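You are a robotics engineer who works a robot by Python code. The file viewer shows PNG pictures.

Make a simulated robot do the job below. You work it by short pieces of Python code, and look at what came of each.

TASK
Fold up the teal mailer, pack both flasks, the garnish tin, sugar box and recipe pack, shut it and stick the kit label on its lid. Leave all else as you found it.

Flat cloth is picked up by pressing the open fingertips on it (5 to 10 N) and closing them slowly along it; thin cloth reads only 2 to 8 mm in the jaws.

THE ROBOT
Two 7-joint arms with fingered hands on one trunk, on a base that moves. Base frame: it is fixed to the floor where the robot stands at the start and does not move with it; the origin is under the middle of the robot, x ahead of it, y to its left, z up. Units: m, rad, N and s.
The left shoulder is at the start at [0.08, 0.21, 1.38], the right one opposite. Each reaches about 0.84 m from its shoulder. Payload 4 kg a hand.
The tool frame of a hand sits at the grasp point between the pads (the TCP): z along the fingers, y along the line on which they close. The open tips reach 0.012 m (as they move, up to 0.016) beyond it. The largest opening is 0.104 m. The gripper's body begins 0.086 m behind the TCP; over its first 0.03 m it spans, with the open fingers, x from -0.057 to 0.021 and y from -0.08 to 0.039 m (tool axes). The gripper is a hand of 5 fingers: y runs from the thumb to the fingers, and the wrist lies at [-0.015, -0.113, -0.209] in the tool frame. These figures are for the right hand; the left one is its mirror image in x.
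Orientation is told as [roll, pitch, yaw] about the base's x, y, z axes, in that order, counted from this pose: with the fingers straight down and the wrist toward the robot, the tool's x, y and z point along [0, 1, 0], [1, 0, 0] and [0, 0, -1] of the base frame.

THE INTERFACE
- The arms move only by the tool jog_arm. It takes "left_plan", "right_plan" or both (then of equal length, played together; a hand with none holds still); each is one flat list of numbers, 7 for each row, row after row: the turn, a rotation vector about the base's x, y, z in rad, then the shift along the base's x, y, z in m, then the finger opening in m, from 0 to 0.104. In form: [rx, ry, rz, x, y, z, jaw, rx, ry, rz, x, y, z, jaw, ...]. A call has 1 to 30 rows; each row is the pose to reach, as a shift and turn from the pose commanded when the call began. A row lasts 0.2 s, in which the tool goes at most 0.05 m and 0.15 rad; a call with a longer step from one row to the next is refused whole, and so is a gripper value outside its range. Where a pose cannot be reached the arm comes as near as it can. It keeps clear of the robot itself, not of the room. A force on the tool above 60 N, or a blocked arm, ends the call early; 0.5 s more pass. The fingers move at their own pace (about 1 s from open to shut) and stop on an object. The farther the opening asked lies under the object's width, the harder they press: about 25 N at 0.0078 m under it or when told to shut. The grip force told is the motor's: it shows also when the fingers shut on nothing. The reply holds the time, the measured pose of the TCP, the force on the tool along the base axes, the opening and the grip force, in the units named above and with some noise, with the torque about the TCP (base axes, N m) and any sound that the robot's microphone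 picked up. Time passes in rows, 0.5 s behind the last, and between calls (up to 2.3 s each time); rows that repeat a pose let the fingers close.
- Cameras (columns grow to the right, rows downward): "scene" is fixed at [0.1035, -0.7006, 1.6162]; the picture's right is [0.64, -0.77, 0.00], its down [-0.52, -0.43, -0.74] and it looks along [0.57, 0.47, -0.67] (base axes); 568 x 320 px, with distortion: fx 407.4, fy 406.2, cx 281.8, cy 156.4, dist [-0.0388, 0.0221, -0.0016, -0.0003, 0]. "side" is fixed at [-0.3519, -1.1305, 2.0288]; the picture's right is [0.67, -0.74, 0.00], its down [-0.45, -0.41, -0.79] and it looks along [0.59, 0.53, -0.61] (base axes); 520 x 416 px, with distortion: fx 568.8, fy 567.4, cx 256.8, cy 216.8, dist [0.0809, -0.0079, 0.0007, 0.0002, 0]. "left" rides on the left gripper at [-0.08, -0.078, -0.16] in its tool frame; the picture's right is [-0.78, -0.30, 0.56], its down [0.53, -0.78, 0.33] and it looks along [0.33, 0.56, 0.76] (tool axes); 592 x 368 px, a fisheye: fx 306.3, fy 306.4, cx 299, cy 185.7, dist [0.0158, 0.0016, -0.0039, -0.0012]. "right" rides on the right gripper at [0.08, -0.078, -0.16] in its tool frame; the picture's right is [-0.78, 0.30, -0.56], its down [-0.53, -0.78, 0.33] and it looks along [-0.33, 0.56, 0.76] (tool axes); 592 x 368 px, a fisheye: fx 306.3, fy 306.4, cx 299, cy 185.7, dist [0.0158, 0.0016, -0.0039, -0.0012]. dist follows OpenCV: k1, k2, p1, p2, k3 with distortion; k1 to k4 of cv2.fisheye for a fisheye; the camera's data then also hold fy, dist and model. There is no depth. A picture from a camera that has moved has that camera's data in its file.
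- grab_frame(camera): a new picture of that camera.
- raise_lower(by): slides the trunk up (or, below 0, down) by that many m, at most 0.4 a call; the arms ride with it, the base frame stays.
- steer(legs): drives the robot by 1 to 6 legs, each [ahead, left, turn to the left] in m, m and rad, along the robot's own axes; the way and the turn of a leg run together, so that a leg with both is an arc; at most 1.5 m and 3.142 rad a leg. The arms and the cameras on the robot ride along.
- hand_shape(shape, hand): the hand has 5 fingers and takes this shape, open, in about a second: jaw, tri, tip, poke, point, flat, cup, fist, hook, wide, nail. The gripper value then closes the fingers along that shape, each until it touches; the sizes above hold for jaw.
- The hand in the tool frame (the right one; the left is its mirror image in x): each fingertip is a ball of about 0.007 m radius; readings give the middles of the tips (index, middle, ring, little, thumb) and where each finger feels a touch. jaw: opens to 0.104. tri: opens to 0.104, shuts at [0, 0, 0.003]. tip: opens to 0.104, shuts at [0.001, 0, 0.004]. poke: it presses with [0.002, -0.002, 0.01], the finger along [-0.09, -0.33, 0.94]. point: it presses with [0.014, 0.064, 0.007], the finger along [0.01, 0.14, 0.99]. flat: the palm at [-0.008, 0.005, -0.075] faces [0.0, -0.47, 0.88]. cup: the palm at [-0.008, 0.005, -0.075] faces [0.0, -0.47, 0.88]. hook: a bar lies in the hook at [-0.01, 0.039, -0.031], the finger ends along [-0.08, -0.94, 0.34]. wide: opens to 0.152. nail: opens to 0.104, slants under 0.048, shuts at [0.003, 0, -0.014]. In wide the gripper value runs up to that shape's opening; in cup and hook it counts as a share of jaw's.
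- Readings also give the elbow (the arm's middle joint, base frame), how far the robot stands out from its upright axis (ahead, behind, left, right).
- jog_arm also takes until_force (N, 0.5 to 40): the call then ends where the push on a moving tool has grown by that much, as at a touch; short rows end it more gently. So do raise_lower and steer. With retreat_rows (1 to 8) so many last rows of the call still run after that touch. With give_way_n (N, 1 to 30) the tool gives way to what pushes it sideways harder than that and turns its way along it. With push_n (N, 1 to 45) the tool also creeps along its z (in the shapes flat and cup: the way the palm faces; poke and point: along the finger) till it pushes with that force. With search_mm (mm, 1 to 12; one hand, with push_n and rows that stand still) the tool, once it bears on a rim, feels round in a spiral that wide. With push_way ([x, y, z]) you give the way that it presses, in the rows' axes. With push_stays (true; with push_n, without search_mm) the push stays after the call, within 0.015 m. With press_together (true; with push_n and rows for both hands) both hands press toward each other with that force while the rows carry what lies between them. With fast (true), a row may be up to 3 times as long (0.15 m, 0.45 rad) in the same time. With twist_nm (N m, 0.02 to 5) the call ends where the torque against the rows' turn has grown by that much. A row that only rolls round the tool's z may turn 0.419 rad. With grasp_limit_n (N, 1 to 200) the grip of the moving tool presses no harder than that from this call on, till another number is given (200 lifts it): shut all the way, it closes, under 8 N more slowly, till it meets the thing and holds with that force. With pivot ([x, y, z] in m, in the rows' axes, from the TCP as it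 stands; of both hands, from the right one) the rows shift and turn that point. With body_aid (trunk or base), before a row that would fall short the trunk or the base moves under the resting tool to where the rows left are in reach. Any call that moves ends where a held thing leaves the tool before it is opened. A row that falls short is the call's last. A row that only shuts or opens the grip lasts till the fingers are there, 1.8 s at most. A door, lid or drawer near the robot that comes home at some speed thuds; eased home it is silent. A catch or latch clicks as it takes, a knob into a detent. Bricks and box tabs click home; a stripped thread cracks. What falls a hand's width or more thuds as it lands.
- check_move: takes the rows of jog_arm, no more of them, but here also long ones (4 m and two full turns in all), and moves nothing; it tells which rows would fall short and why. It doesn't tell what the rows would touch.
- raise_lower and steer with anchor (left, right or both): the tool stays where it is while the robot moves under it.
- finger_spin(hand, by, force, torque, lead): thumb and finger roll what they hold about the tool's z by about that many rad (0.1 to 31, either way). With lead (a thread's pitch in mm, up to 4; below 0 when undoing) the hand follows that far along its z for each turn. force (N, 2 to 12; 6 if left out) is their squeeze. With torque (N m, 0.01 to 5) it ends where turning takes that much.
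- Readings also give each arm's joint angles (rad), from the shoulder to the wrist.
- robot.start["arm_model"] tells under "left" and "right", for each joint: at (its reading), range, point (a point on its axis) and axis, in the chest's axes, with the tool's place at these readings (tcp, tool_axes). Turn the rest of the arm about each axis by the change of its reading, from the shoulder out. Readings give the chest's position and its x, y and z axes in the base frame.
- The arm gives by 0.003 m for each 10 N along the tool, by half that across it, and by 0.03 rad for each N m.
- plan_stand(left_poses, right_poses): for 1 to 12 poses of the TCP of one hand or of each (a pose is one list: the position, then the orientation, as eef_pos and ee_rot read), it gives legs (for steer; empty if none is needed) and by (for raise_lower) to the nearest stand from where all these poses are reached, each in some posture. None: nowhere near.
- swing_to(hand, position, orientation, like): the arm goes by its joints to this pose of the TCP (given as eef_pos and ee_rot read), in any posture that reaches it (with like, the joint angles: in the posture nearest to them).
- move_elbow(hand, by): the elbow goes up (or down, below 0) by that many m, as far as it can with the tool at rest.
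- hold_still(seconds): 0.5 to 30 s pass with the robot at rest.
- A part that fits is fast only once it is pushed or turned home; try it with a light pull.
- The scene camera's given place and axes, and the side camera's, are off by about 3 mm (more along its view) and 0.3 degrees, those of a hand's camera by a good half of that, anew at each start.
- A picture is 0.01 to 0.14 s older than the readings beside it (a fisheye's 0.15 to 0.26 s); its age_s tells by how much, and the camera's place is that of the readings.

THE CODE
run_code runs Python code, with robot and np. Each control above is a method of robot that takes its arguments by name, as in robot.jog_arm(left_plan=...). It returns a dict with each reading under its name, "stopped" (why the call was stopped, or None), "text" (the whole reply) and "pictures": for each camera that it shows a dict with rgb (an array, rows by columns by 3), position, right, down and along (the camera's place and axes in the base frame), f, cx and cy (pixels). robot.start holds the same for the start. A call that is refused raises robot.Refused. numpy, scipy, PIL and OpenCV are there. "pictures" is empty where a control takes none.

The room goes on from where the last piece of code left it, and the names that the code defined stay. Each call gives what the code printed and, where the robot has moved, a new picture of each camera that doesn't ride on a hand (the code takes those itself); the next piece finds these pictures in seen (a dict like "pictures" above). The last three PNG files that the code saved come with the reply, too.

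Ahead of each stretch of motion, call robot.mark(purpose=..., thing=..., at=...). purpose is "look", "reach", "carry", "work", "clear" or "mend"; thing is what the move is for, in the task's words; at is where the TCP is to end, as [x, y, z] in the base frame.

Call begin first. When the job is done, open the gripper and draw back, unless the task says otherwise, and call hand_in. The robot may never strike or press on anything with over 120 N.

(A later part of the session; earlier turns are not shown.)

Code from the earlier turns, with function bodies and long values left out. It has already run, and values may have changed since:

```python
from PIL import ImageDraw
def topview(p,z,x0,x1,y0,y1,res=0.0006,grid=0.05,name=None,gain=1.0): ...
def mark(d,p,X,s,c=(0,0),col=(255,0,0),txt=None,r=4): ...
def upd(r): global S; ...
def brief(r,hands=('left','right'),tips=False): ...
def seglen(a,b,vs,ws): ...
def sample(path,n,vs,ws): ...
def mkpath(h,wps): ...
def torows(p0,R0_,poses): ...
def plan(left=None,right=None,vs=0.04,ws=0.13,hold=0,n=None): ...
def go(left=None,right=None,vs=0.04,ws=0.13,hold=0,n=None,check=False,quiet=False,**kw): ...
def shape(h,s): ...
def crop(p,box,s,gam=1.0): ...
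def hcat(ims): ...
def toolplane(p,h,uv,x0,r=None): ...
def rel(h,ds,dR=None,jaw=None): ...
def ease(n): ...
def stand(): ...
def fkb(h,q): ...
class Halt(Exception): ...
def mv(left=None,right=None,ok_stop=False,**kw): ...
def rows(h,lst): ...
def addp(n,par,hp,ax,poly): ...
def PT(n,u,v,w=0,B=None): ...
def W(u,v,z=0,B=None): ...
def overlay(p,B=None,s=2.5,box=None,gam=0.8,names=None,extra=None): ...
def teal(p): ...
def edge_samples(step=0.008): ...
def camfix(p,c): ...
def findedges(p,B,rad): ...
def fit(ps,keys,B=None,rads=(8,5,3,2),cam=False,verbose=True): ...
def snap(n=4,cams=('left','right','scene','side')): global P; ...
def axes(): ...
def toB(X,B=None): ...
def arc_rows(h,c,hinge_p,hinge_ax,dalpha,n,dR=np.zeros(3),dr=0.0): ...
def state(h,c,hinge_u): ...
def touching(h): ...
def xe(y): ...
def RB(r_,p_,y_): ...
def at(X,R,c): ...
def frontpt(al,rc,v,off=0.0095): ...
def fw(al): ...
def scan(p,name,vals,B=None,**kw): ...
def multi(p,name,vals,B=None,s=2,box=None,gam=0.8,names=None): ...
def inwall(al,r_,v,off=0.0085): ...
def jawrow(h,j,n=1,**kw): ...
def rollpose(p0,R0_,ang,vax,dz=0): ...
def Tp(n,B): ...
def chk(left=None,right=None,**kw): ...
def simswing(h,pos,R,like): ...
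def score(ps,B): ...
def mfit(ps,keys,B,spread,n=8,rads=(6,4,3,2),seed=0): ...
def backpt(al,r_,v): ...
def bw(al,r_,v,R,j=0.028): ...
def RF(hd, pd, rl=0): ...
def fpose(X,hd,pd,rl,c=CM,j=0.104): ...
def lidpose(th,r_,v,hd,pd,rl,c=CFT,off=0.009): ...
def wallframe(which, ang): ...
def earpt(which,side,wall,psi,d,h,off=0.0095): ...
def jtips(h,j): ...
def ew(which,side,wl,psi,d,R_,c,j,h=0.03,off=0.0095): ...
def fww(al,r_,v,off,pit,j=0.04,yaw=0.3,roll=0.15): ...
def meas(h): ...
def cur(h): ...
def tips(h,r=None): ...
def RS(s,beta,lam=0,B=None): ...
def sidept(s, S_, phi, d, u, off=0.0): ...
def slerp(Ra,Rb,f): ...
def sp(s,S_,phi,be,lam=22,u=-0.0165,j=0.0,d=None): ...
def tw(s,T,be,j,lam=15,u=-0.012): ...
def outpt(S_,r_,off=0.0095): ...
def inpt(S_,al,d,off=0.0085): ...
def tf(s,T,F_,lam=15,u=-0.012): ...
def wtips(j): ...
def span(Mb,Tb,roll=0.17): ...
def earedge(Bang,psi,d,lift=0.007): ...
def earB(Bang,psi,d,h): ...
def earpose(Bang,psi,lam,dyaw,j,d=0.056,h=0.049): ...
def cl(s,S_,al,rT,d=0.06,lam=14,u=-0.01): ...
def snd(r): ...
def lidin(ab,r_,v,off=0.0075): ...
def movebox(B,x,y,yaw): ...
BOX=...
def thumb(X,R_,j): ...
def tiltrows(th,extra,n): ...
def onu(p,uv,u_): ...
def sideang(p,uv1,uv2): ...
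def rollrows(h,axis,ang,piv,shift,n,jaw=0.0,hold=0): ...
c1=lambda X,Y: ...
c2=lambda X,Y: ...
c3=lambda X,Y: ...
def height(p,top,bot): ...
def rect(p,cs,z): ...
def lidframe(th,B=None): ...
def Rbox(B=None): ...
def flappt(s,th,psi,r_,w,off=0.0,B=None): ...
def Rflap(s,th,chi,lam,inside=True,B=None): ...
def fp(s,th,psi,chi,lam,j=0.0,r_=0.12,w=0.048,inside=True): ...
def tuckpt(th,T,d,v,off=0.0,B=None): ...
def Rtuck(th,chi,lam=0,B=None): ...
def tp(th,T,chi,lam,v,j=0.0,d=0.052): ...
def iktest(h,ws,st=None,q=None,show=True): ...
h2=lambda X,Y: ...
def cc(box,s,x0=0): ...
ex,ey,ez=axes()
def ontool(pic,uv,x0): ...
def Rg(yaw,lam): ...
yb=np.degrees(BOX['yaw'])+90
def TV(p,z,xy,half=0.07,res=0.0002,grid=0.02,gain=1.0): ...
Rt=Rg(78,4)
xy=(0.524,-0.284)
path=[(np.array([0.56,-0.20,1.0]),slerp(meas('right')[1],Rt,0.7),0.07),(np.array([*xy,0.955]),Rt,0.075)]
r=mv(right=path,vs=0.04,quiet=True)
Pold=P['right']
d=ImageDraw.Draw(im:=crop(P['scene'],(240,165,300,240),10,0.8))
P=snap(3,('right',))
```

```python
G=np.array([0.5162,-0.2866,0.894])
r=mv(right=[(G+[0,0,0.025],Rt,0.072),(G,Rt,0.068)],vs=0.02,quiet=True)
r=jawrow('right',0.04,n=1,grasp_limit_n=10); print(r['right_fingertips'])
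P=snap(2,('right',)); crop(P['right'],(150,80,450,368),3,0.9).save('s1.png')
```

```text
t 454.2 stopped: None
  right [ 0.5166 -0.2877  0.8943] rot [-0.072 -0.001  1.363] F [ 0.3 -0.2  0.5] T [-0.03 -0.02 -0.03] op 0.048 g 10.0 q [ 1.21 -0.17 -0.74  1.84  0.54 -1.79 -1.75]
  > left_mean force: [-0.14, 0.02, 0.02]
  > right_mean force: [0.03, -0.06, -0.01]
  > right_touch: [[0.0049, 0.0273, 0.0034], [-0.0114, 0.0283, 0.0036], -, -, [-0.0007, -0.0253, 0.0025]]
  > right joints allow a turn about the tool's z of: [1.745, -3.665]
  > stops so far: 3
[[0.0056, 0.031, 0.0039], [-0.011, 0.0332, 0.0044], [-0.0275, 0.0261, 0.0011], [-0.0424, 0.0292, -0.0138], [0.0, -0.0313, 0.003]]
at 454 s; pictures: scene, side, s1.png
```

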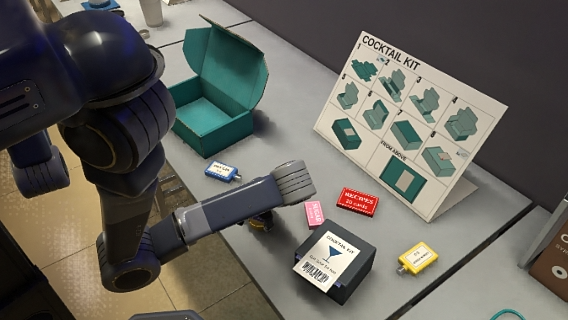

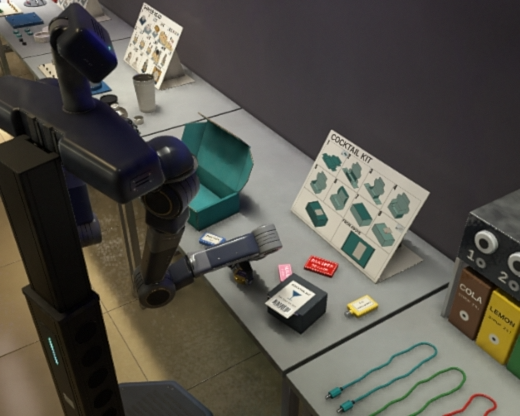

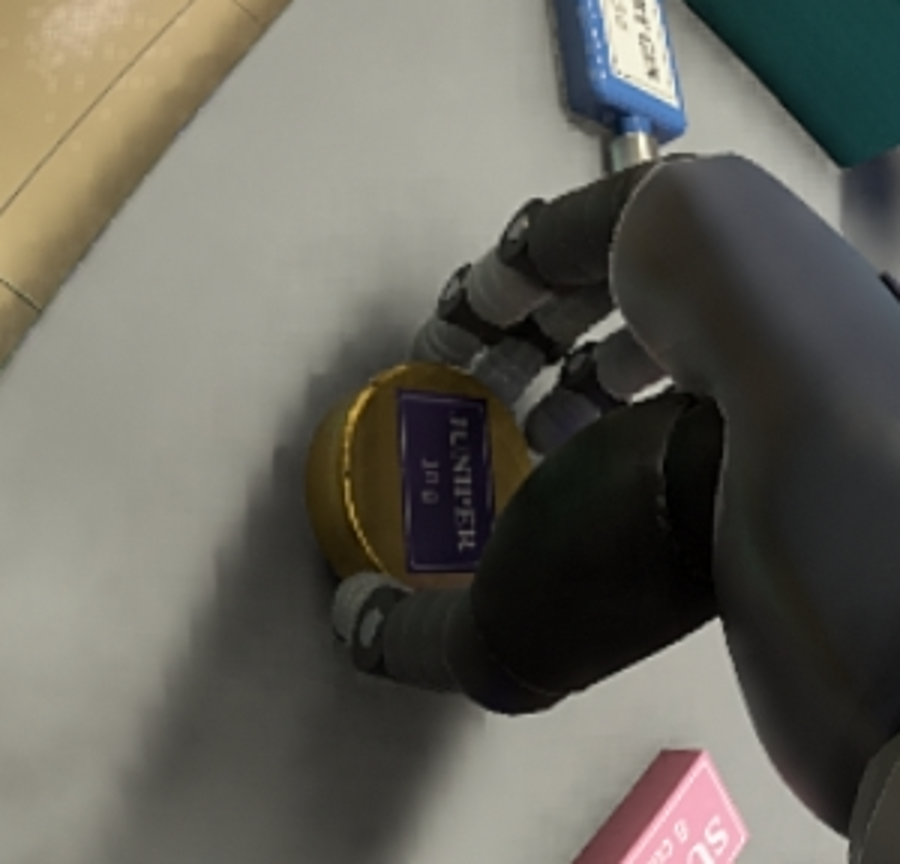

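```python
Rb4=Rg(yb,3)
def carry(G,R0,uv,R1,j,zf=0.0145,via=None,name=''):
    X=W(uv[0],uv[1],zf)
    top=np.array([X[0],X[1],0.992])
    d=top[:2]-G[:2]; d/=np.linalg.norm(d)
    path=[(G+[0,0,0.02],R0,j),(np.array([*(G[:2]+d*0.015),0.975]),R0,j)]+(via or [])+[(np.array([*(top[:2]-d*0.03),1.0]),R1,j),(top-[0,0,0.01],R1,j),(X+[0,0,0.025],R1,j)]
    return path,X
path,X=carry(G,Rt,(-0.043,-0.009),Rb4,0.04,via=[(np.array([0.555,-0.14,1.0]),slerp(Rt,Rb4,0.5),0.04)])
print(chk(right=path+[(X,Rb4,0.04)],vs=0.035))
robot.mark(purpose='carry',thing='garnish tin',at=list(map(float,X)))
r=mv(right=path,vs=0.035,quiet=True); brief(r,('right',))
r=mv(right=[(X,Rb4,0.04)],vs=0.009,quiet=True); brief(r,('right',)); snd(r)
P=snap(2,('right','left')); hcat([overlay(P['right'],BOX,1.5),overlay(P['left'],BOX,1.5)]).save('s1.png')
```

```text
16 rows: every row is in reach
True
t 458.4 stopped: None
  right [0.6367 0.0802 0.9236] rot [-0.048 -0.004  1.423] F [-0.6 -1.2  0.1] T [ 0.    0.02 -0.01] op 0.0467 g 10.0 q [-0.2   0.77 -0.94  1.07  0.87 -0.98 -0.53]
  > right_touch: [[0.0051, 0.0257, 0.0034], [-0.0112, 0.0278, 0.0035], [-0.0227, 0.0221, 0.001], -, [-0.0007, -0.0262, 0.0033]]
  > right joints allow a turn about the tool's z of: [2.443, -1.047]
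  > stops so far: 3
t 459.4 stopped: None
  right [0.6363 0.0803 0.8975] rot [-0.051  0.003  1.425] F [ 0.3 -0.4  0.8] T [-0.02  0.   -0.01] op 0.0467 g 10.3 q [-0.22  0.75 -0.94  1.    0.87 -0.92 -0.56]
  > right_touch: [[0.0052, 0.0258, 0.0028], [-0.0102, 0.0284, 0.0044], [-0.0224, 0.0226, 0.0004], -, [-0.0008, -0.0259, 0.0028]]
  > right joints allow a turn about the tool's z of: [2.269, -0.873]
  > stops so far: 3
at 459 s; pictures: scene, side, s1.png
```

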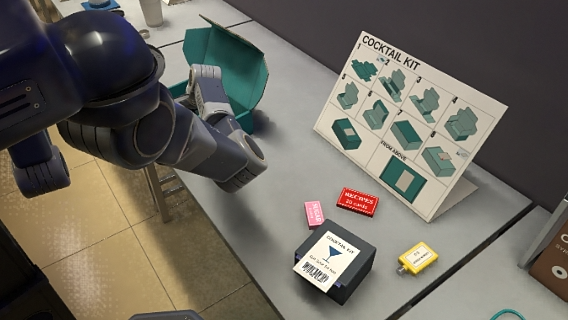

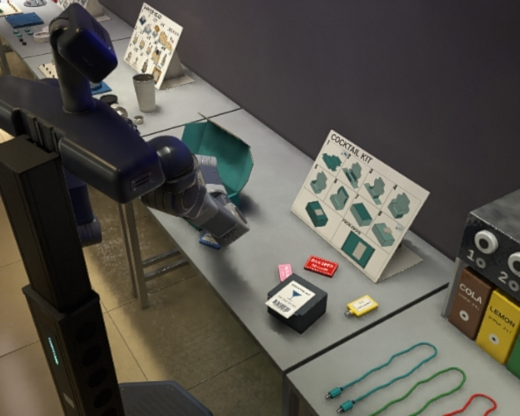

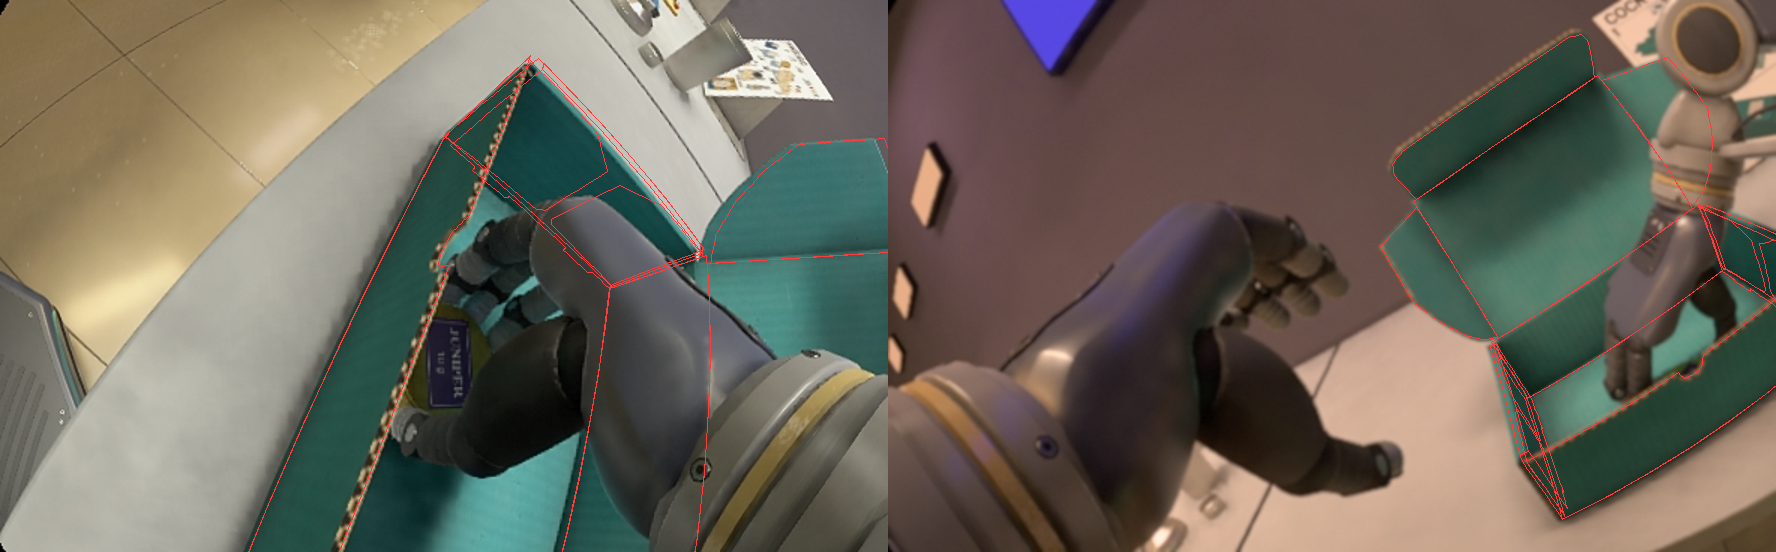

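```python
def leave(X,R1,j):
    return [(X+[0,0,0.035],R1,j),(np.array([X[0],X[1],0.985]),R1,j)]
robot.mark(purpose='clear',thing='garnish tin',at=list(map(float,X+[0,0,0.09])))
r=jawrow('right',0.062,n=1)
Rs=Rg(-43,2); xy=(0.619,-0.3605)
path=leave(X,Rb4,0.062)+[(np.array([0.63,-0.03,1.01]),slerp(Rb4,Rs,0.22),0.06),(np.array([0.625,-0.27,1.0]),slerp(Rb4,Rs,0.8),0.056),(np.array([*xy,0.965]),Rs,0.056)]
print(chk(right=path+[(np.array([*xy,0.893]),Rs,0.056)],ws=0.145))
robot.mark(purpose='reach',thing='sugar box',at=[*xy,0.893])
r=mv(right=path,vs=0.04,ws=0.145,hold=2,quiet=True); brief(r,('right',))
P=snap(3,('right','left','scene'))
hcat([crop(P['right'],(0,0,592,368),1.5,0.9),overlay(P['left'],BOX,1.5)]).save('s1.png')
hcat([TV(P['right'],0.895,(0.61,-0.37)),TV(P['right'],0.89,(0.71,-0.425))]).save('s2.png')
```

```text
t 460.5 stopped: None
  right [0.6362 0.08   0.8972] rot [-0.051  0.003  1.425] F [ 0.1 -0.8 -1.2] T [0.02 0.02 0.01] op 0.0619 g 0.1 q [-0.22  0.75 -0.94  1.    0.87 -0.92 -0.56]
  > left_mean force: [-0.18, -0.03, 0.06]
  > right_mean force: [-0.26, -0.12, 0.51]
  > right joints allow a turn about the tool's z of: [2.269, -0.873]
  > stops so far: 3
20 rows: every row is in reach
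True
t 465.2 stopped: None
  right [ 0.6193 -0.3607  0.9674] rot [-0.039 -0.003 -0.75 ] F [ 0.5 -1.1 -0.2] T [ 0.01 -0.02  0.01] op 0.0567 g 0.0 q [ 0.56  0.07 -0.7   1.93 -0.47 -1.58  0.78]
  > left_mean force: [-0.04, 0.24, 0.06]
  > right_mean force: [-0.18, -0.08, 0.15]
  > right joints allow a turn about the tool's z of: [0.698, -4.363]
  > stops so far: 3
at 465 s; pictures: scene, side, s1.png, s2.png
```

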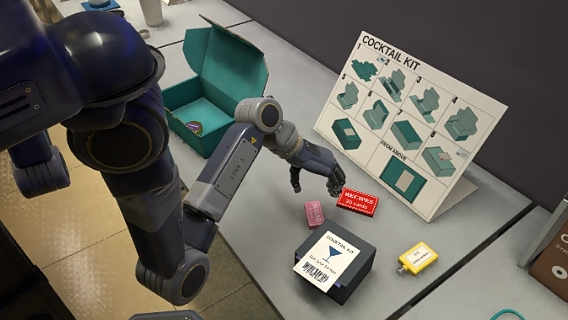

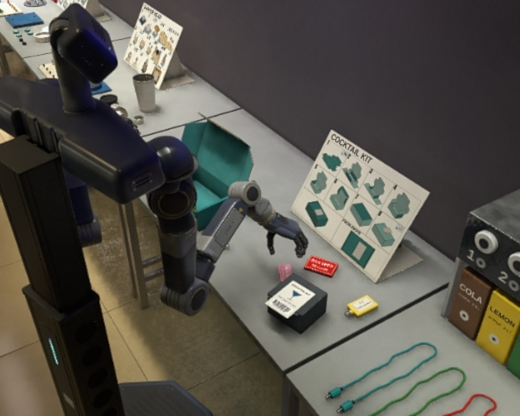

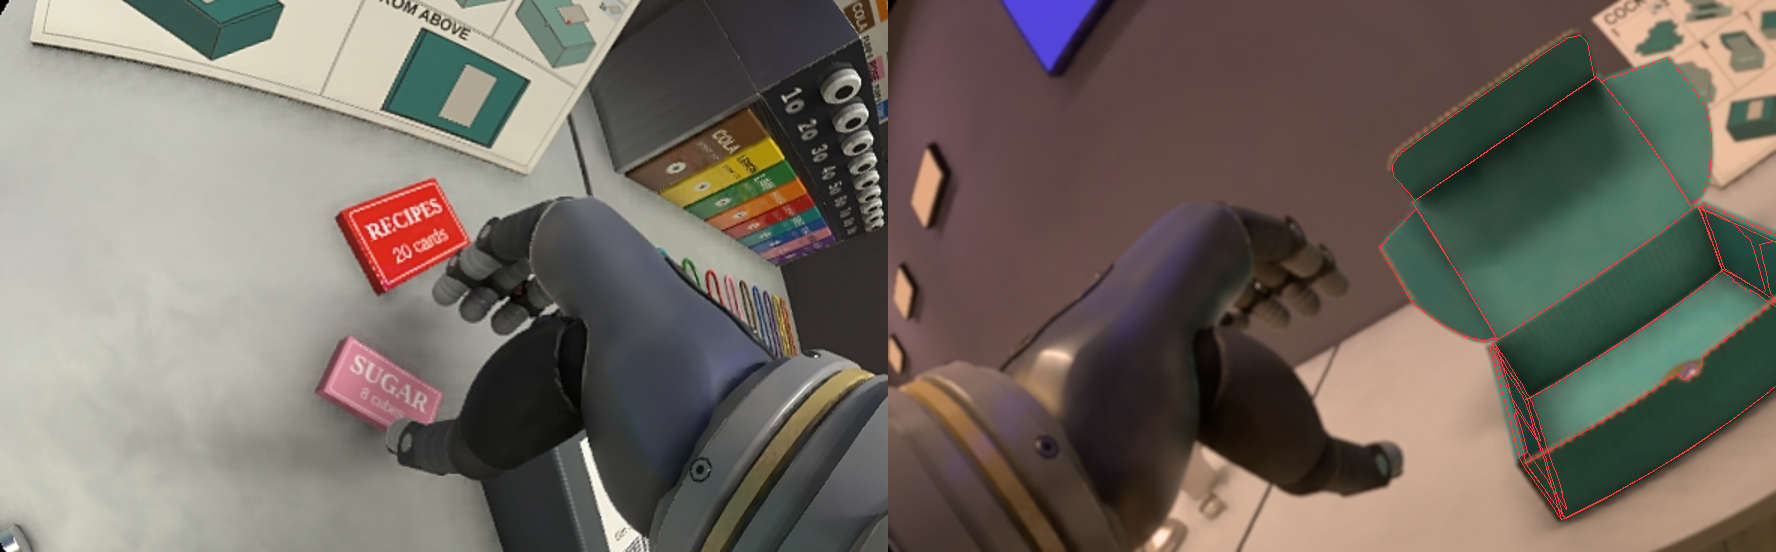

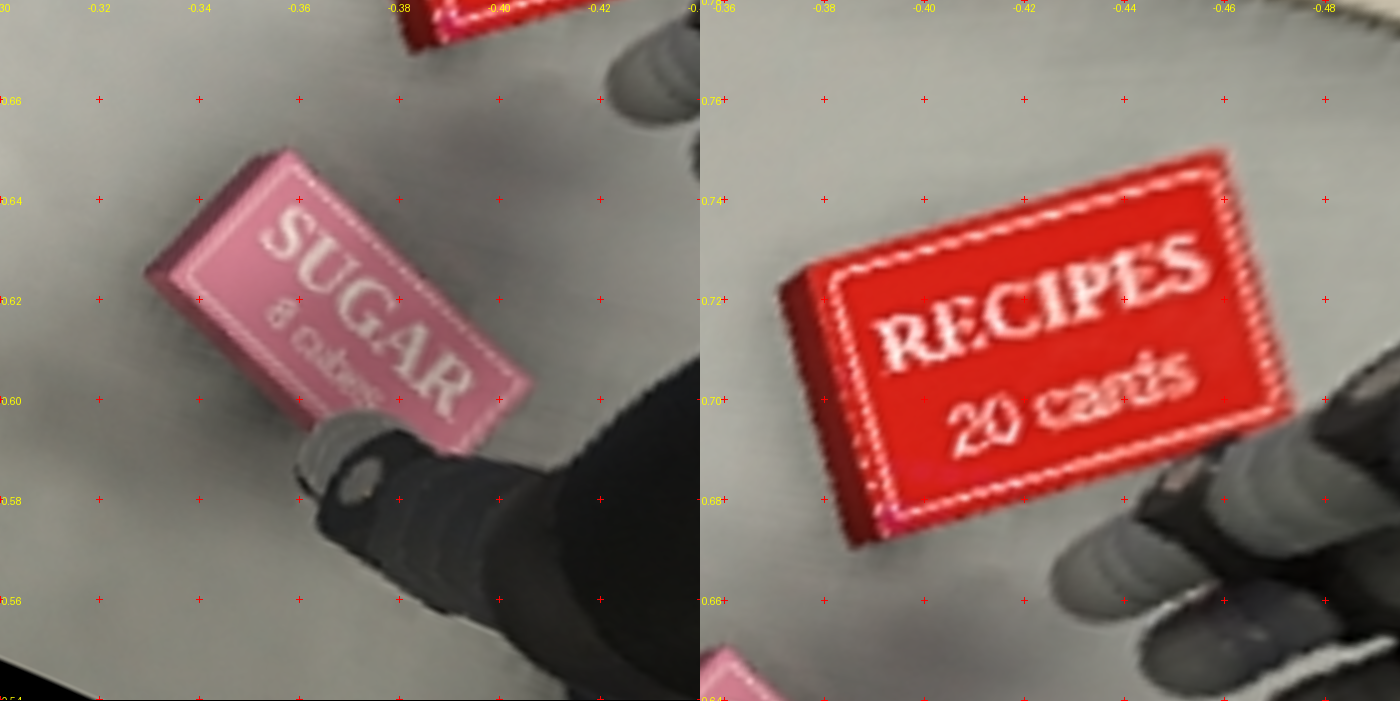

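```python
Rs=Rg(-43.5,2); G=np.array([0.6219,-0.3625,0.8928])
r=mv(right=[(G+[0,0,0.025],Rs,0.054),(G,Rs,0.05)],vs=0.02,quiet=True)
r=jawrow('right',0.025,n=1,grasp_limit_n=9); print(r['right_fingertips'])
P=snap(2,('right',)); crop(P['right'],(150,80,450,368),3,0.9).save('s1.png')
```

```text
t 467.6 stopped: None
  right [ 0.621  -0.3618  0.892 ] rot [-0.034  0.003 -0.757] F [ 0.8 -1.5  1.8] T [-0.06 -0.09 -0.03] op 0.0335 g 8.7 q [ 0.58 -0.04 -0.66  1.75 -0.52 -1.31  0.85]
  > left_mean force: [-0.24, -0.1, 0.02]
  > right_mean force: [0.41, -0.22, 2.51]
  > right_touch: [[0.0074, 0.0213, 0.0068], [-0.0111, 0.0184, 0.0038], [-0.0272, 0.0173, 0.0003], -, [0.0007, -0.0174, 0.0032]]
  > right joints allow a turn about the tool's z of: [1.047, -4.189]
  > stops so far: 3
[[0.0065, 0.0241, 0.0038], [-0.0108, 0.0225, 0.0036], [-0.0278, 0.0218, -0.0001], [-0.043, 0.0211, -0.0118], [0.0004, -0.0226, 0.0024]]
at 468 s; pictures: scene, side, s1.png
```

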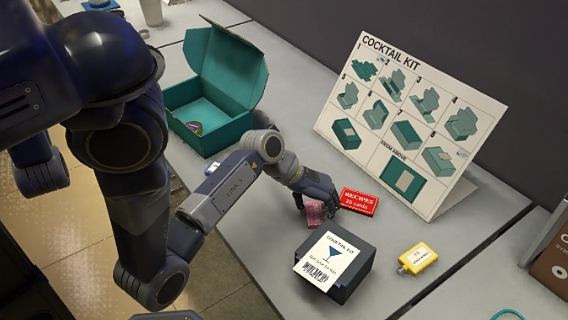

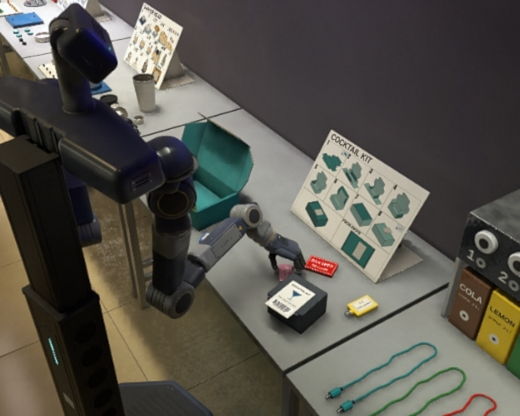

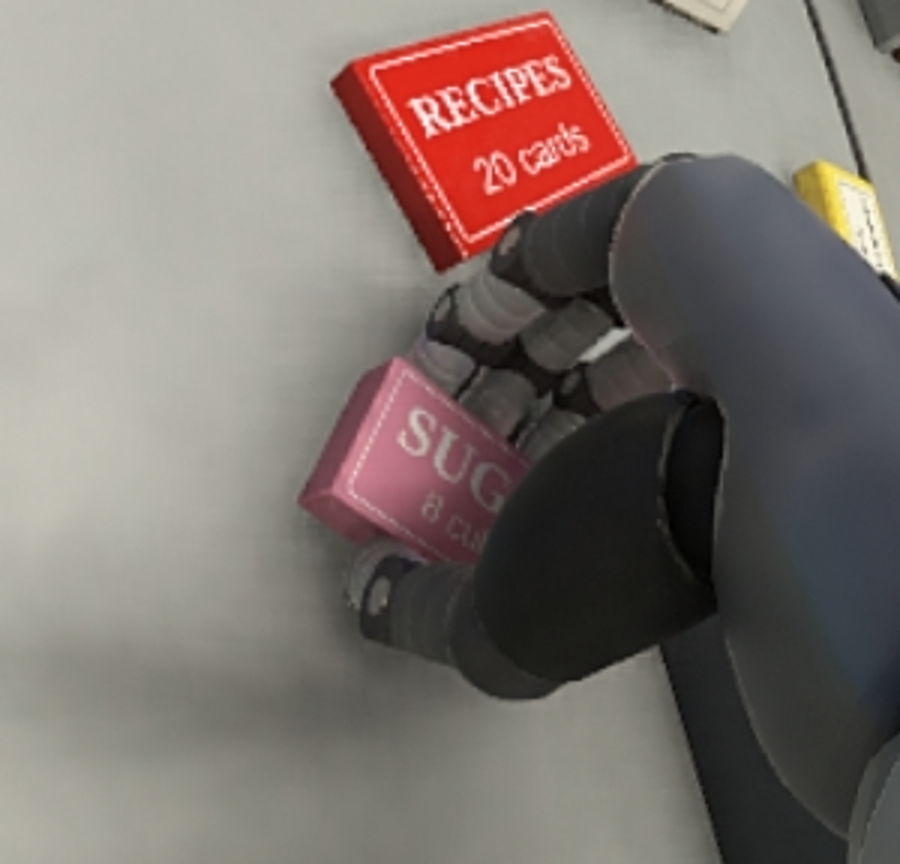

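```python
Rb2=Rg(yb,2); X=W(0.018,-0.009,0.0132)
path=[(G+[0,0,0.02],Rs,0.025),(np.array([0.625,-0.34,0.975]),Rs,0.025),(np.array([0.63,-0.25,1.0]),slerp(Rs,Rb2,0.25),0.025),(np.array([0.66,-0.02,1.005]),slerp(Rs,Rb2,0.88),0.025),(np.array([X[0]-0.004,X[1]-0.004,0.985]),Rb2,0.025),(X+[0,0,0.03],Rb2,0.025)]
print(chk(right=path+[(X,Rb2,0.025)],vs=0.035,ws=0.14))
robot.mark(purpose='carry',thing='sugar box',at=list(map(float,X)))
r=mv(right=path,vs=0.035,ws=0.14,quiet=True); brief(r,('right',))
r=mv(right=[(X,Rb2,0.025)],vs=0.009,quiet=True); brief(r,('right',)); snd(r)
P=snap(2,('right','left')); hcat([overlay(P['right'],BOX,1.5),overlay(P['left'],BOX,1.5)]).save('s1.png')
```

```text
22 rows: every row is in reach
True
t 472.3 stopped: None
  right [0.6988 0.0719 0.9234] rot [-0.035 -0.003  1.429] F [-0.5 -0.3 -0.2] T [0.01 0.   0.02] op 0.0322 g 8.6 q [-0.25  0.91 -0.89  0.78  1.06 -0.95 -0.75]
  > right_touch: [[0.0066, 0.0196, 0.0047], [-0.0105, 0.0172, 0.004], [-0.027, 0.0178, 0.0], -, [-0.0003, -0.0176, 0.0033]]
  > right joints allow a turn about the tool's z of: [2.094, -0.524]
  > stops so far: 3
t 473.6 stopped: None
  right [0.6956 0.0731 0.8973] rot [-0.032 -0.001  1.428] F [ 0.3 -1.6 -1. ] T [0.02 0.02 0.03] op 0.0317 g 8.6 q [-0.28  0.89 -0.88  0.7   1.08 -0.89 -0.81]
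  > right_touch: [[0.0055, 0.0189, 0.0038], [-0.011, 0.0178, 0.0039], [-0.028, 0.0167, 0.0001], -, [-0.0001, -0.0176, 0.0025]]
  > right joints allow a turn about the tool's z of: [2.094, -0.524]
  > stops so far: 3
at 474 s; pictures: scene, side, s1.png
```

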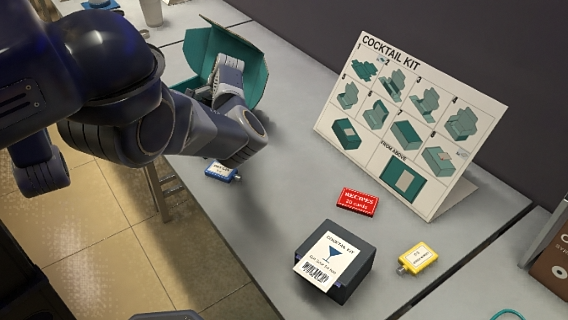

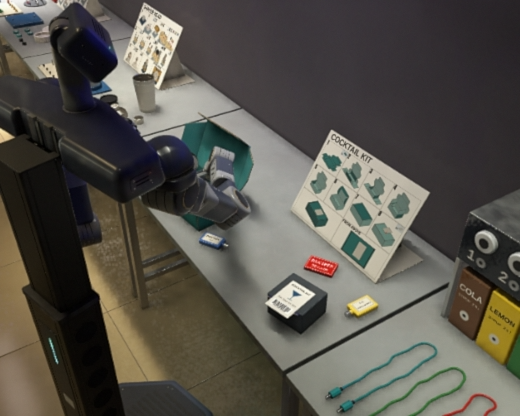

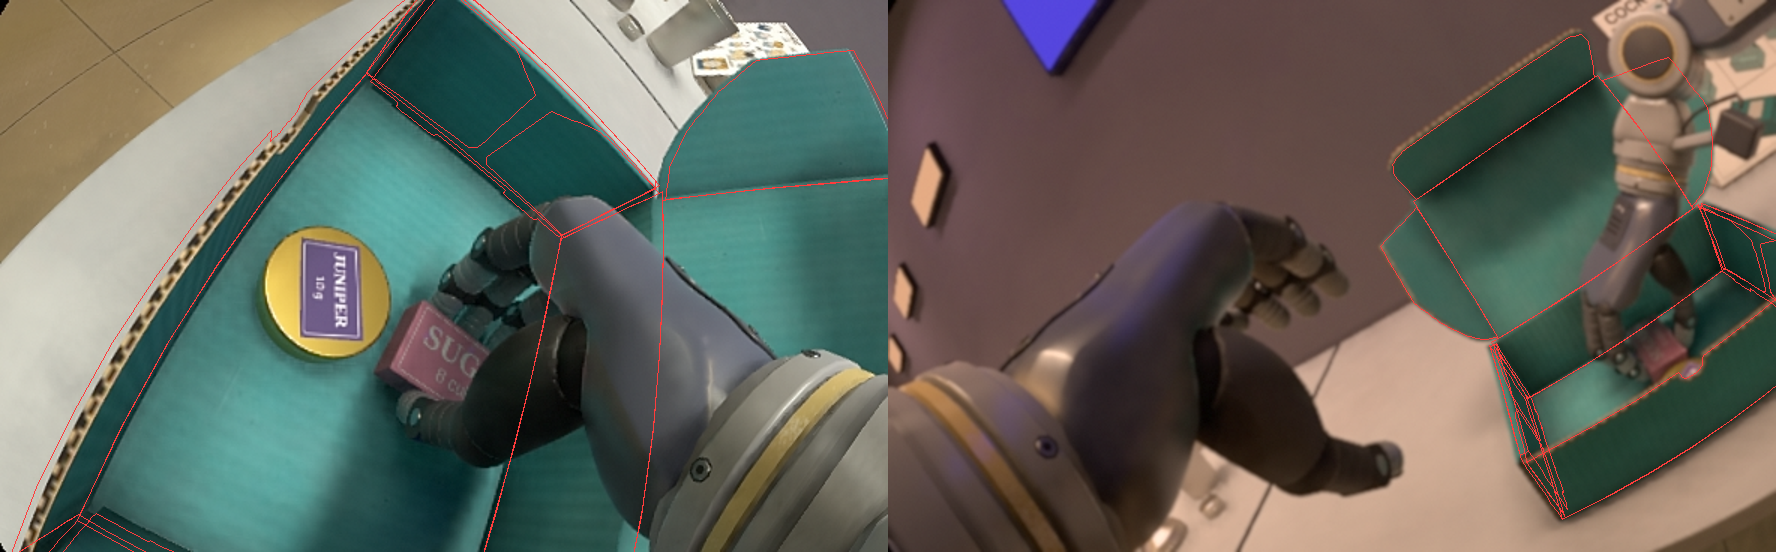

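```python
X2=meas('right')[0]-[0,0,0.0018]
r=mv(right=[(X2,Rb2,0.025)],n=1,quiet=True)
robot.mark(purpose='clear',thing='sugar box',at=list(map(float,X+[0,0,0.09])))
r=jawrow('right',0.046,n=1)
Rf=Rg(14,3); xy=(0.572,-0.099)
path=leave(X2-0.003*ex,Rb2,0.046)+[(np.array([0.62,-0.04,1.0]),slerp(Rb2,Rf,0.7),0.06),(np.array([*xy,0.97]),Rf,0.066)]
print(chk(right=path+[(np.array([*xy,0.894]),Rf,0.066)],ws=0.145))
robot.mark(purpose='reach',thing='gin flask',at=[*xy,0.894])
r=mv(right=path,vs=0.04,ws=0.145,hold=2,quiet=True); brief(r,('right',))
P=snap(3,('right','left','scene'))
hcat([overlay(P['right'],BOX,1.5),overlay(P['left'],BOX,1.5)]).save('s1.png')
hcat([TV(P['right'],0.896,(0.575,-0.11)),TV(P['right'],0.897,(0.68,0.08),half=0.105,res=0.0003)]).save('s2.png')
```

```text
t 476.0 stopped: None
  right [0.6963 0.0712 0.8954] rot [-0.039  0.005  1.429] F [-0.1 -0.9 -0.9] T [ 0.   -0.01 -0.02] op 0.0452 g 0.2 q [-0.28  0.89 -0.88  0.71  1.07 -0.89 -0.81]
  > left_mean force: [-0.11, 0.3, 0.01]
  > right_mean force: [0.12, 0.05, -0.2]
  > right joints allow a turn about the tool's z of: [2.094, -0.524]
  > stops so far: 3
13 rows: every row is in reach
True
t 479.1 stopped: None
  right [ 0.5722 -0.1006  0.9693] rot [-0.051  0.002  0.241] F [ 0.3 -0.6  0. ] T [0.02 0.   0.01] op 0.0647 g 0.2 q [ 0.27  0.17 -1.12  1.93 -0.26 -1.5   0.58]
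  > left_mean force: [-0.08, 0.01, -0.2]
  > right_mean force: [-0.13, -0.48, 0.16]
  > right joints allow a turn about the tool's z of: [0.873, -4.014]
  > stops so far: 3
at 479 s; pictures: scene, side, s1.png, s2.png
```

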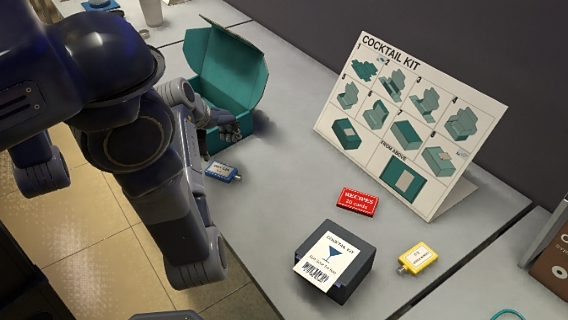

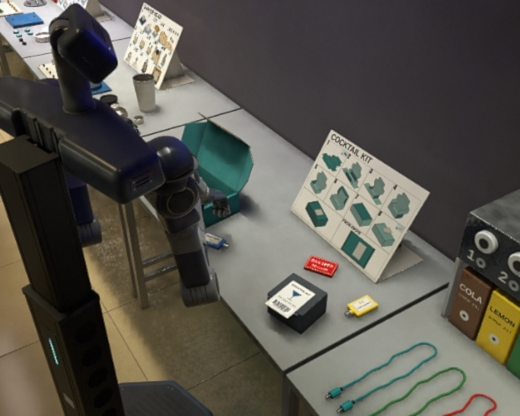

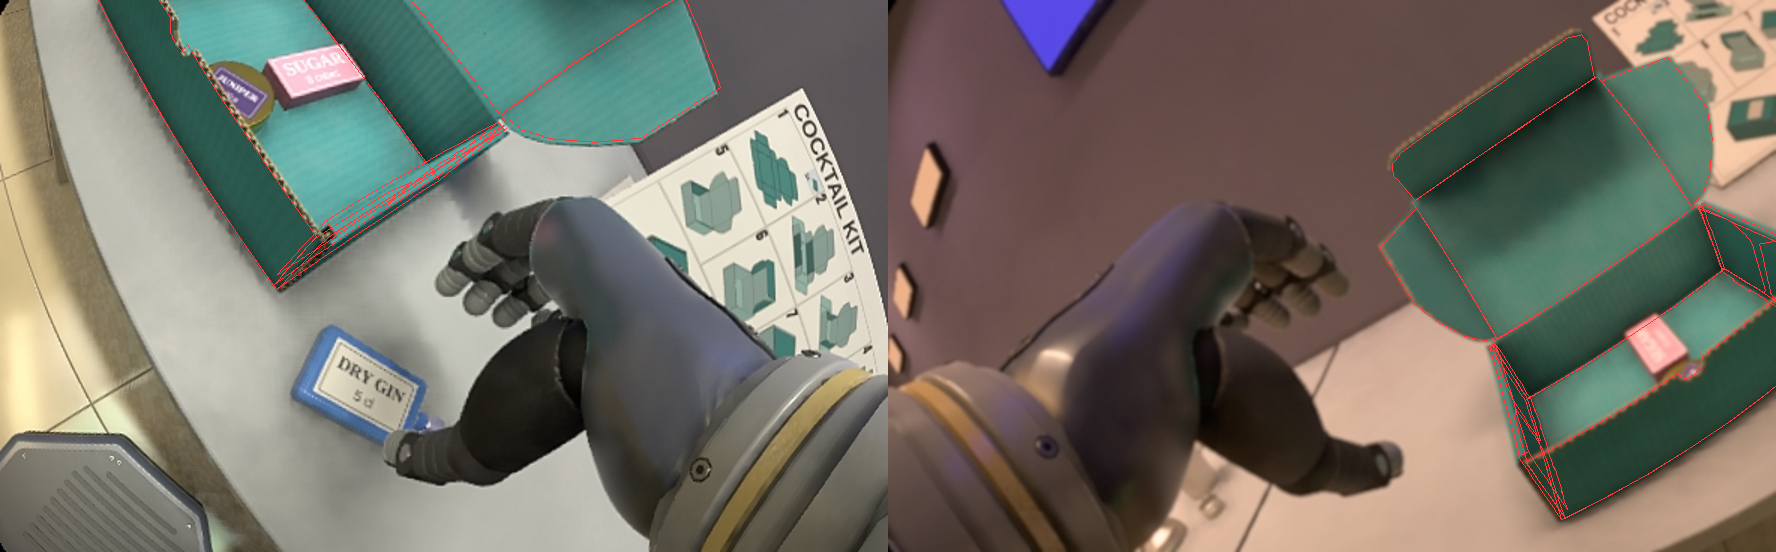

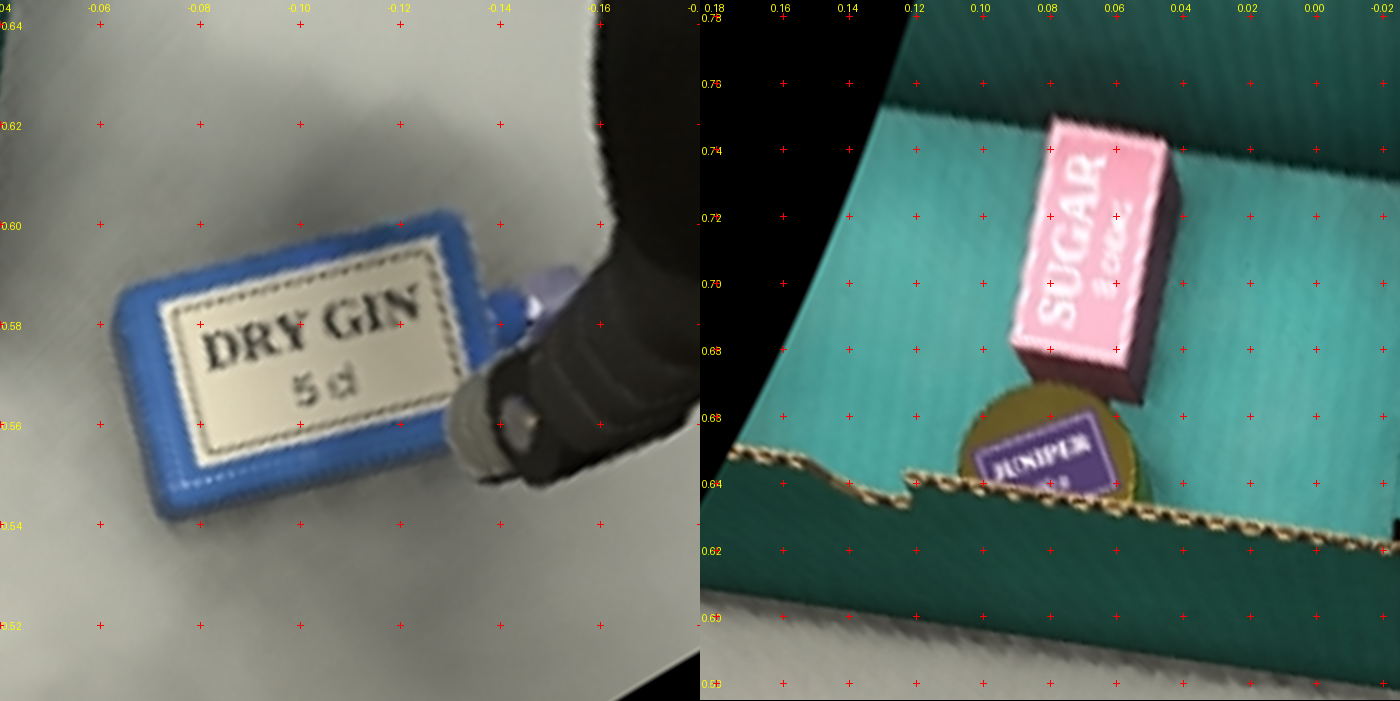

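```python
Rf=Rg(13.4,3); G=np.array([0.5732,-0.0972,0.8942])
r=mv(right=[(G+[0,0,0.025],Rf,0.064),(G,Rf,0.062)],vs=0.02,quiet=True); brief(r,('right',))
r=jawrow('right',0.036,n=1,grasp_limit_n=12); print(r['right_fingertips'])
P=snap(2,('right',)); crop(P['right'],(150,80,450,368),3,0.9).save('s1.png')
```

```text
t 480.4 stopped: None
  right [ 0.5726 -0.0975  0.8957] rot [-0.051  0.002  0.242] F [-0.4  0.5  0.2] T [0.01 0.04 0.02] op 0.0619 g 0.0 q [ 0.34 -0.02 -1.09  1.74 -0.38 -1.2   0.53]
  > right joints allow a turn about the tool's z of: [1.222, -4.014]
  > stops so far: 3
t 481.5 stopped: None
  right [ 0.5727 -0.0974  0.8957] rot [-0.051  0.002  0.242] F [ 0.1 -0.7  0.4] T [ 0.   -0.02  0.  ] op 0.0441 g 12.3 q [ 0.34 -0.02 -1.09  1.74 -0.38 -1.2   0.53]
  > left_mean force: [0.15, -0.08, -0.34]
  > right_mean force: [-0.14, -0.02, -0.19]
  > right_touch: [[0.0063, 0.0245, 0.0039], [-0.0106, 0.0246, 0.0028], [-0.028, 0.0231, 0.0001], -, [-0.0003, -0.0237, 0.0028]]
  > right joints allow a turn about the tool's z of: [1.222, -4.014]
  > stops so far: 3
[[0.0061, 0.0296, 0.0034], [-0.0113, 0.0292, 0.0034], [-0.0287, 0.0278, 0.0004], [-0.0423, 0.0266, -0.0123], [0.001, -0.0295, 0.0027]]
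at 481 s; pictures: scene, side, s1.png
```

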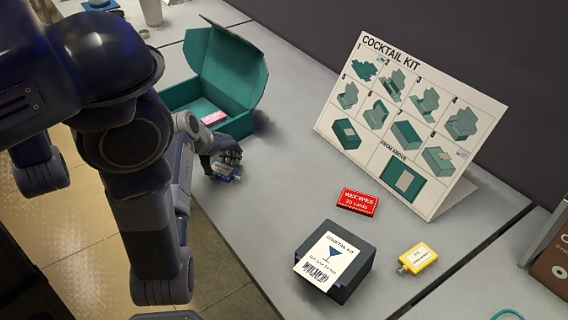

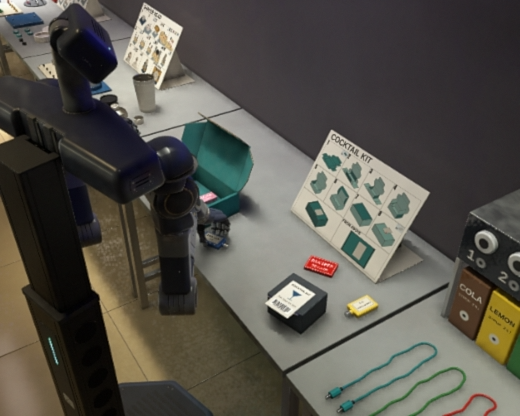

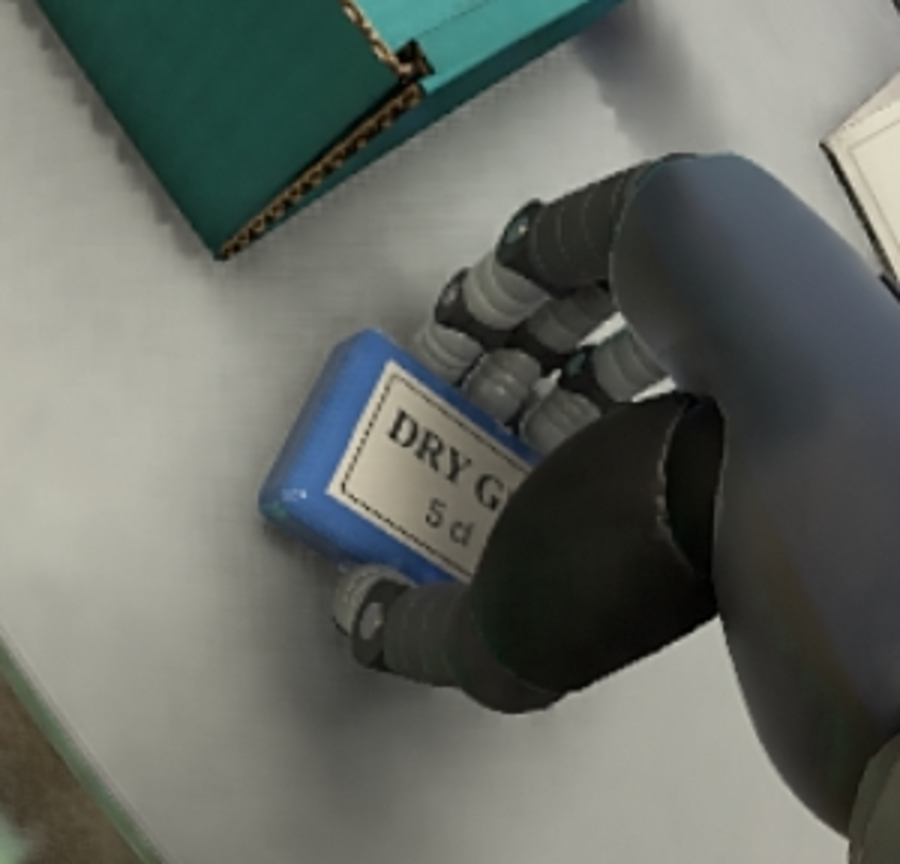

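```python
Rb3=Rg(yb,3); X=W(0.003,0.054,0.0155); jj=0.036
path=[(G+[0,-0.002,0.02],Rf,jj),(np.array([0.573,-0.10,0.985]),Rf,jj),(np.array([0.61,-0.03,1.005]),slerp(Rf,Rb3,0.45),jj),(np.array([X[0]-0.015,X[1]-0.025,1.0]),Rb3,jj),(np.array([X[0],X[1],0.975]),Rb3,jj),(X+[0,0,0.03],Rb3,jj)]
print(chk(right=path+[(X,Rb3,jj)],vs=0.03,ws=0.13))
robot.mark(purpose='carry',thing='gin flask',at=list(map(float,X)))
r=mv(right=path,vs=0.03,ws=0.13,hold=1,quiet=True); brief(r,('right',))
P=snap(2,('right','left')); hcat([overlay(P['right'],BOX,1.5),overlay(P['left'],BOX,1.5)]).save('s1.png'); print(toB(meas('right')[0]))
```

```text
17 rows: every row is in reach
True
t 485.1 stopped: None
  right [0.6909 0.1375 0.9285] rot [-0.053 -0.003  1.421] F [ 0.2 -0.8 -0.7] T [ 0.    0.03 -0.04] op 0.0431 g 12.2 q [-0.47  1.02 -0.85  0.56  1.07 -0.86 -0.72]
  > right_touch: [[0.0059, 0.0229, 0.0041], [-0.0106, 0.025, 0.0022], [-0.0272, 0.0236, 0.0003], -, [-0.0001, -0.0238, 0.0035]]
  > right joints allow a turn about the tool's z of: [1.745, -0.349]
  > stops so far: 3
[0.0022 0.0554 0.0455]
at 485 s; pictures: scene, side, s1.png
```

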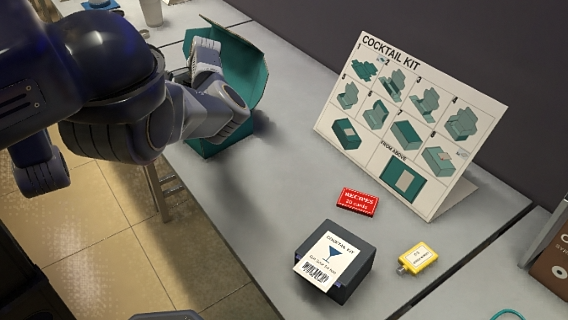

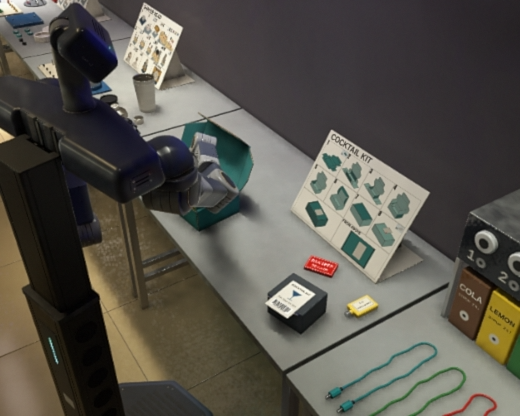

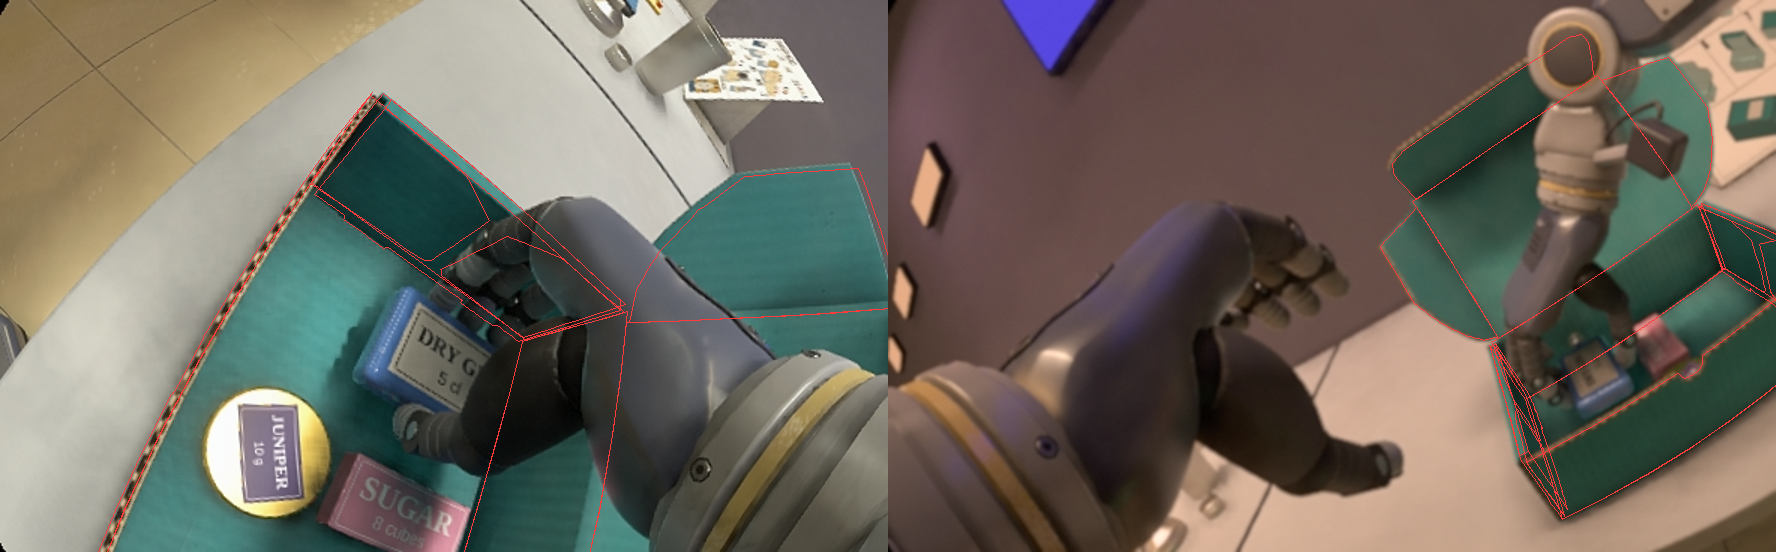

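```python
X=W(0.003,0.0535,0.0150)
r=mv(right=[(X,Rb3,jj)],vs=0.009,quiet=True); brief(r,('right',)); snd(r)
robot.mark(purpose='clear',thing='gin flask',at=list(map(float,X+[0,0,0.09])))
r=jawrow('right',0.055,n=1)
Ry=Rg(75,6); xy=(0.645,-0.606)
path=[(X+[0,0,0.035]-0.002*ey,Rb3,0.055),(X+[0,0,0.09]-0.006*ey,Rb3,0.055),(np.array([0.665,0.03,1.01]),Rb3,0.06),(np.array([0.65,-0.53,1.005]),Ry,0.066),(np.array([*xy,0.965]),Ry,0.066)]
print(chk(right=path+[(np.array([*xy,0.894]),Ry,0.066)],vs=0.045))
robot.mark(purpose='reach',thing='yellow flask',at=[*xy,0.894])
r=mv(right=path,vs=0.045,ws=0.145,hold=2,quiet=True); brief(r,('right',))
P=snap(3,('right','left','scene'))
hcat([crop(P['right'],(0,0,592,368),1.5,0.9),overlay(P['left'],BOX,1.5)]).save('s1.png')
hcat([TV(P['right'],0.897,(0.645,-0.605)),TV(P['right'],0.953,(0.51,-0.48),half=0.105,res=0.0003)]).save('s2.png'); PY=P['right']
```

```text
t 486.4 stopped: None
  right [0.6923 0.136  0.8985] rot [-0.05  -0.002  1.43 ] F [0.1 0.6 1.6] T [0.   0.03 0.02] op 0.0431 g 11.6 q [-0.52  1.01 -0.81  0.43  1.12 -0.8  -0.83]
  > right_touch: [[0.0065, 0.024, 0.0042], [-0.0111, 0.0248, 0.0025], [-0.0266, 0.0236, 0.0005], -, [-0.0005, -0.0242, 0.0036]]
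  > right joints allow a turn about the tool's z of: [1.571, -0.175]
  > stops so far: 3
t 487.4 stopped: None
  right [0.6921 0.1359 0.8974] rot [-0.05  0.    1.43] F [-0.2 -0.4 -0.5] T [0. 0. 0.] op 0.0536 g 0.1 q [-0.52  1.01 -0.81  0.43  1.12 -0.79 -0.83]
  > left_mean force: [0.06, -0.07, 0.07]
  > right_mean force: [0.08, 0.15, 1.02]
  > right joints allow a turn about the tool's z of: [1.571, -0.175]
  > stops so far: 3
21 rows: every row is in reach
True
t 492.1 stopped: None
  right [ 0.6458 -0.6103  0.9659] rot [-0.104 -0.004  1.313] F [-0.4 -0.5 -0.4] T [-0.05  0.01  0.02] op 0.0656 g 0.1 q [ 1.13  1.01 -0.78  0.71  1.28 -1.71 -1.96]
  > left_mean force: [0.18, 0.15, -0.35]
  > right_mean force: [-0.15, -0.3, -0.38]
  > right joints allow a turn about the tool's z of: [5.061, -1.047]
  > stops so far: 3
at 492 s; pictures: scene, side, s1.png, s2.png
```

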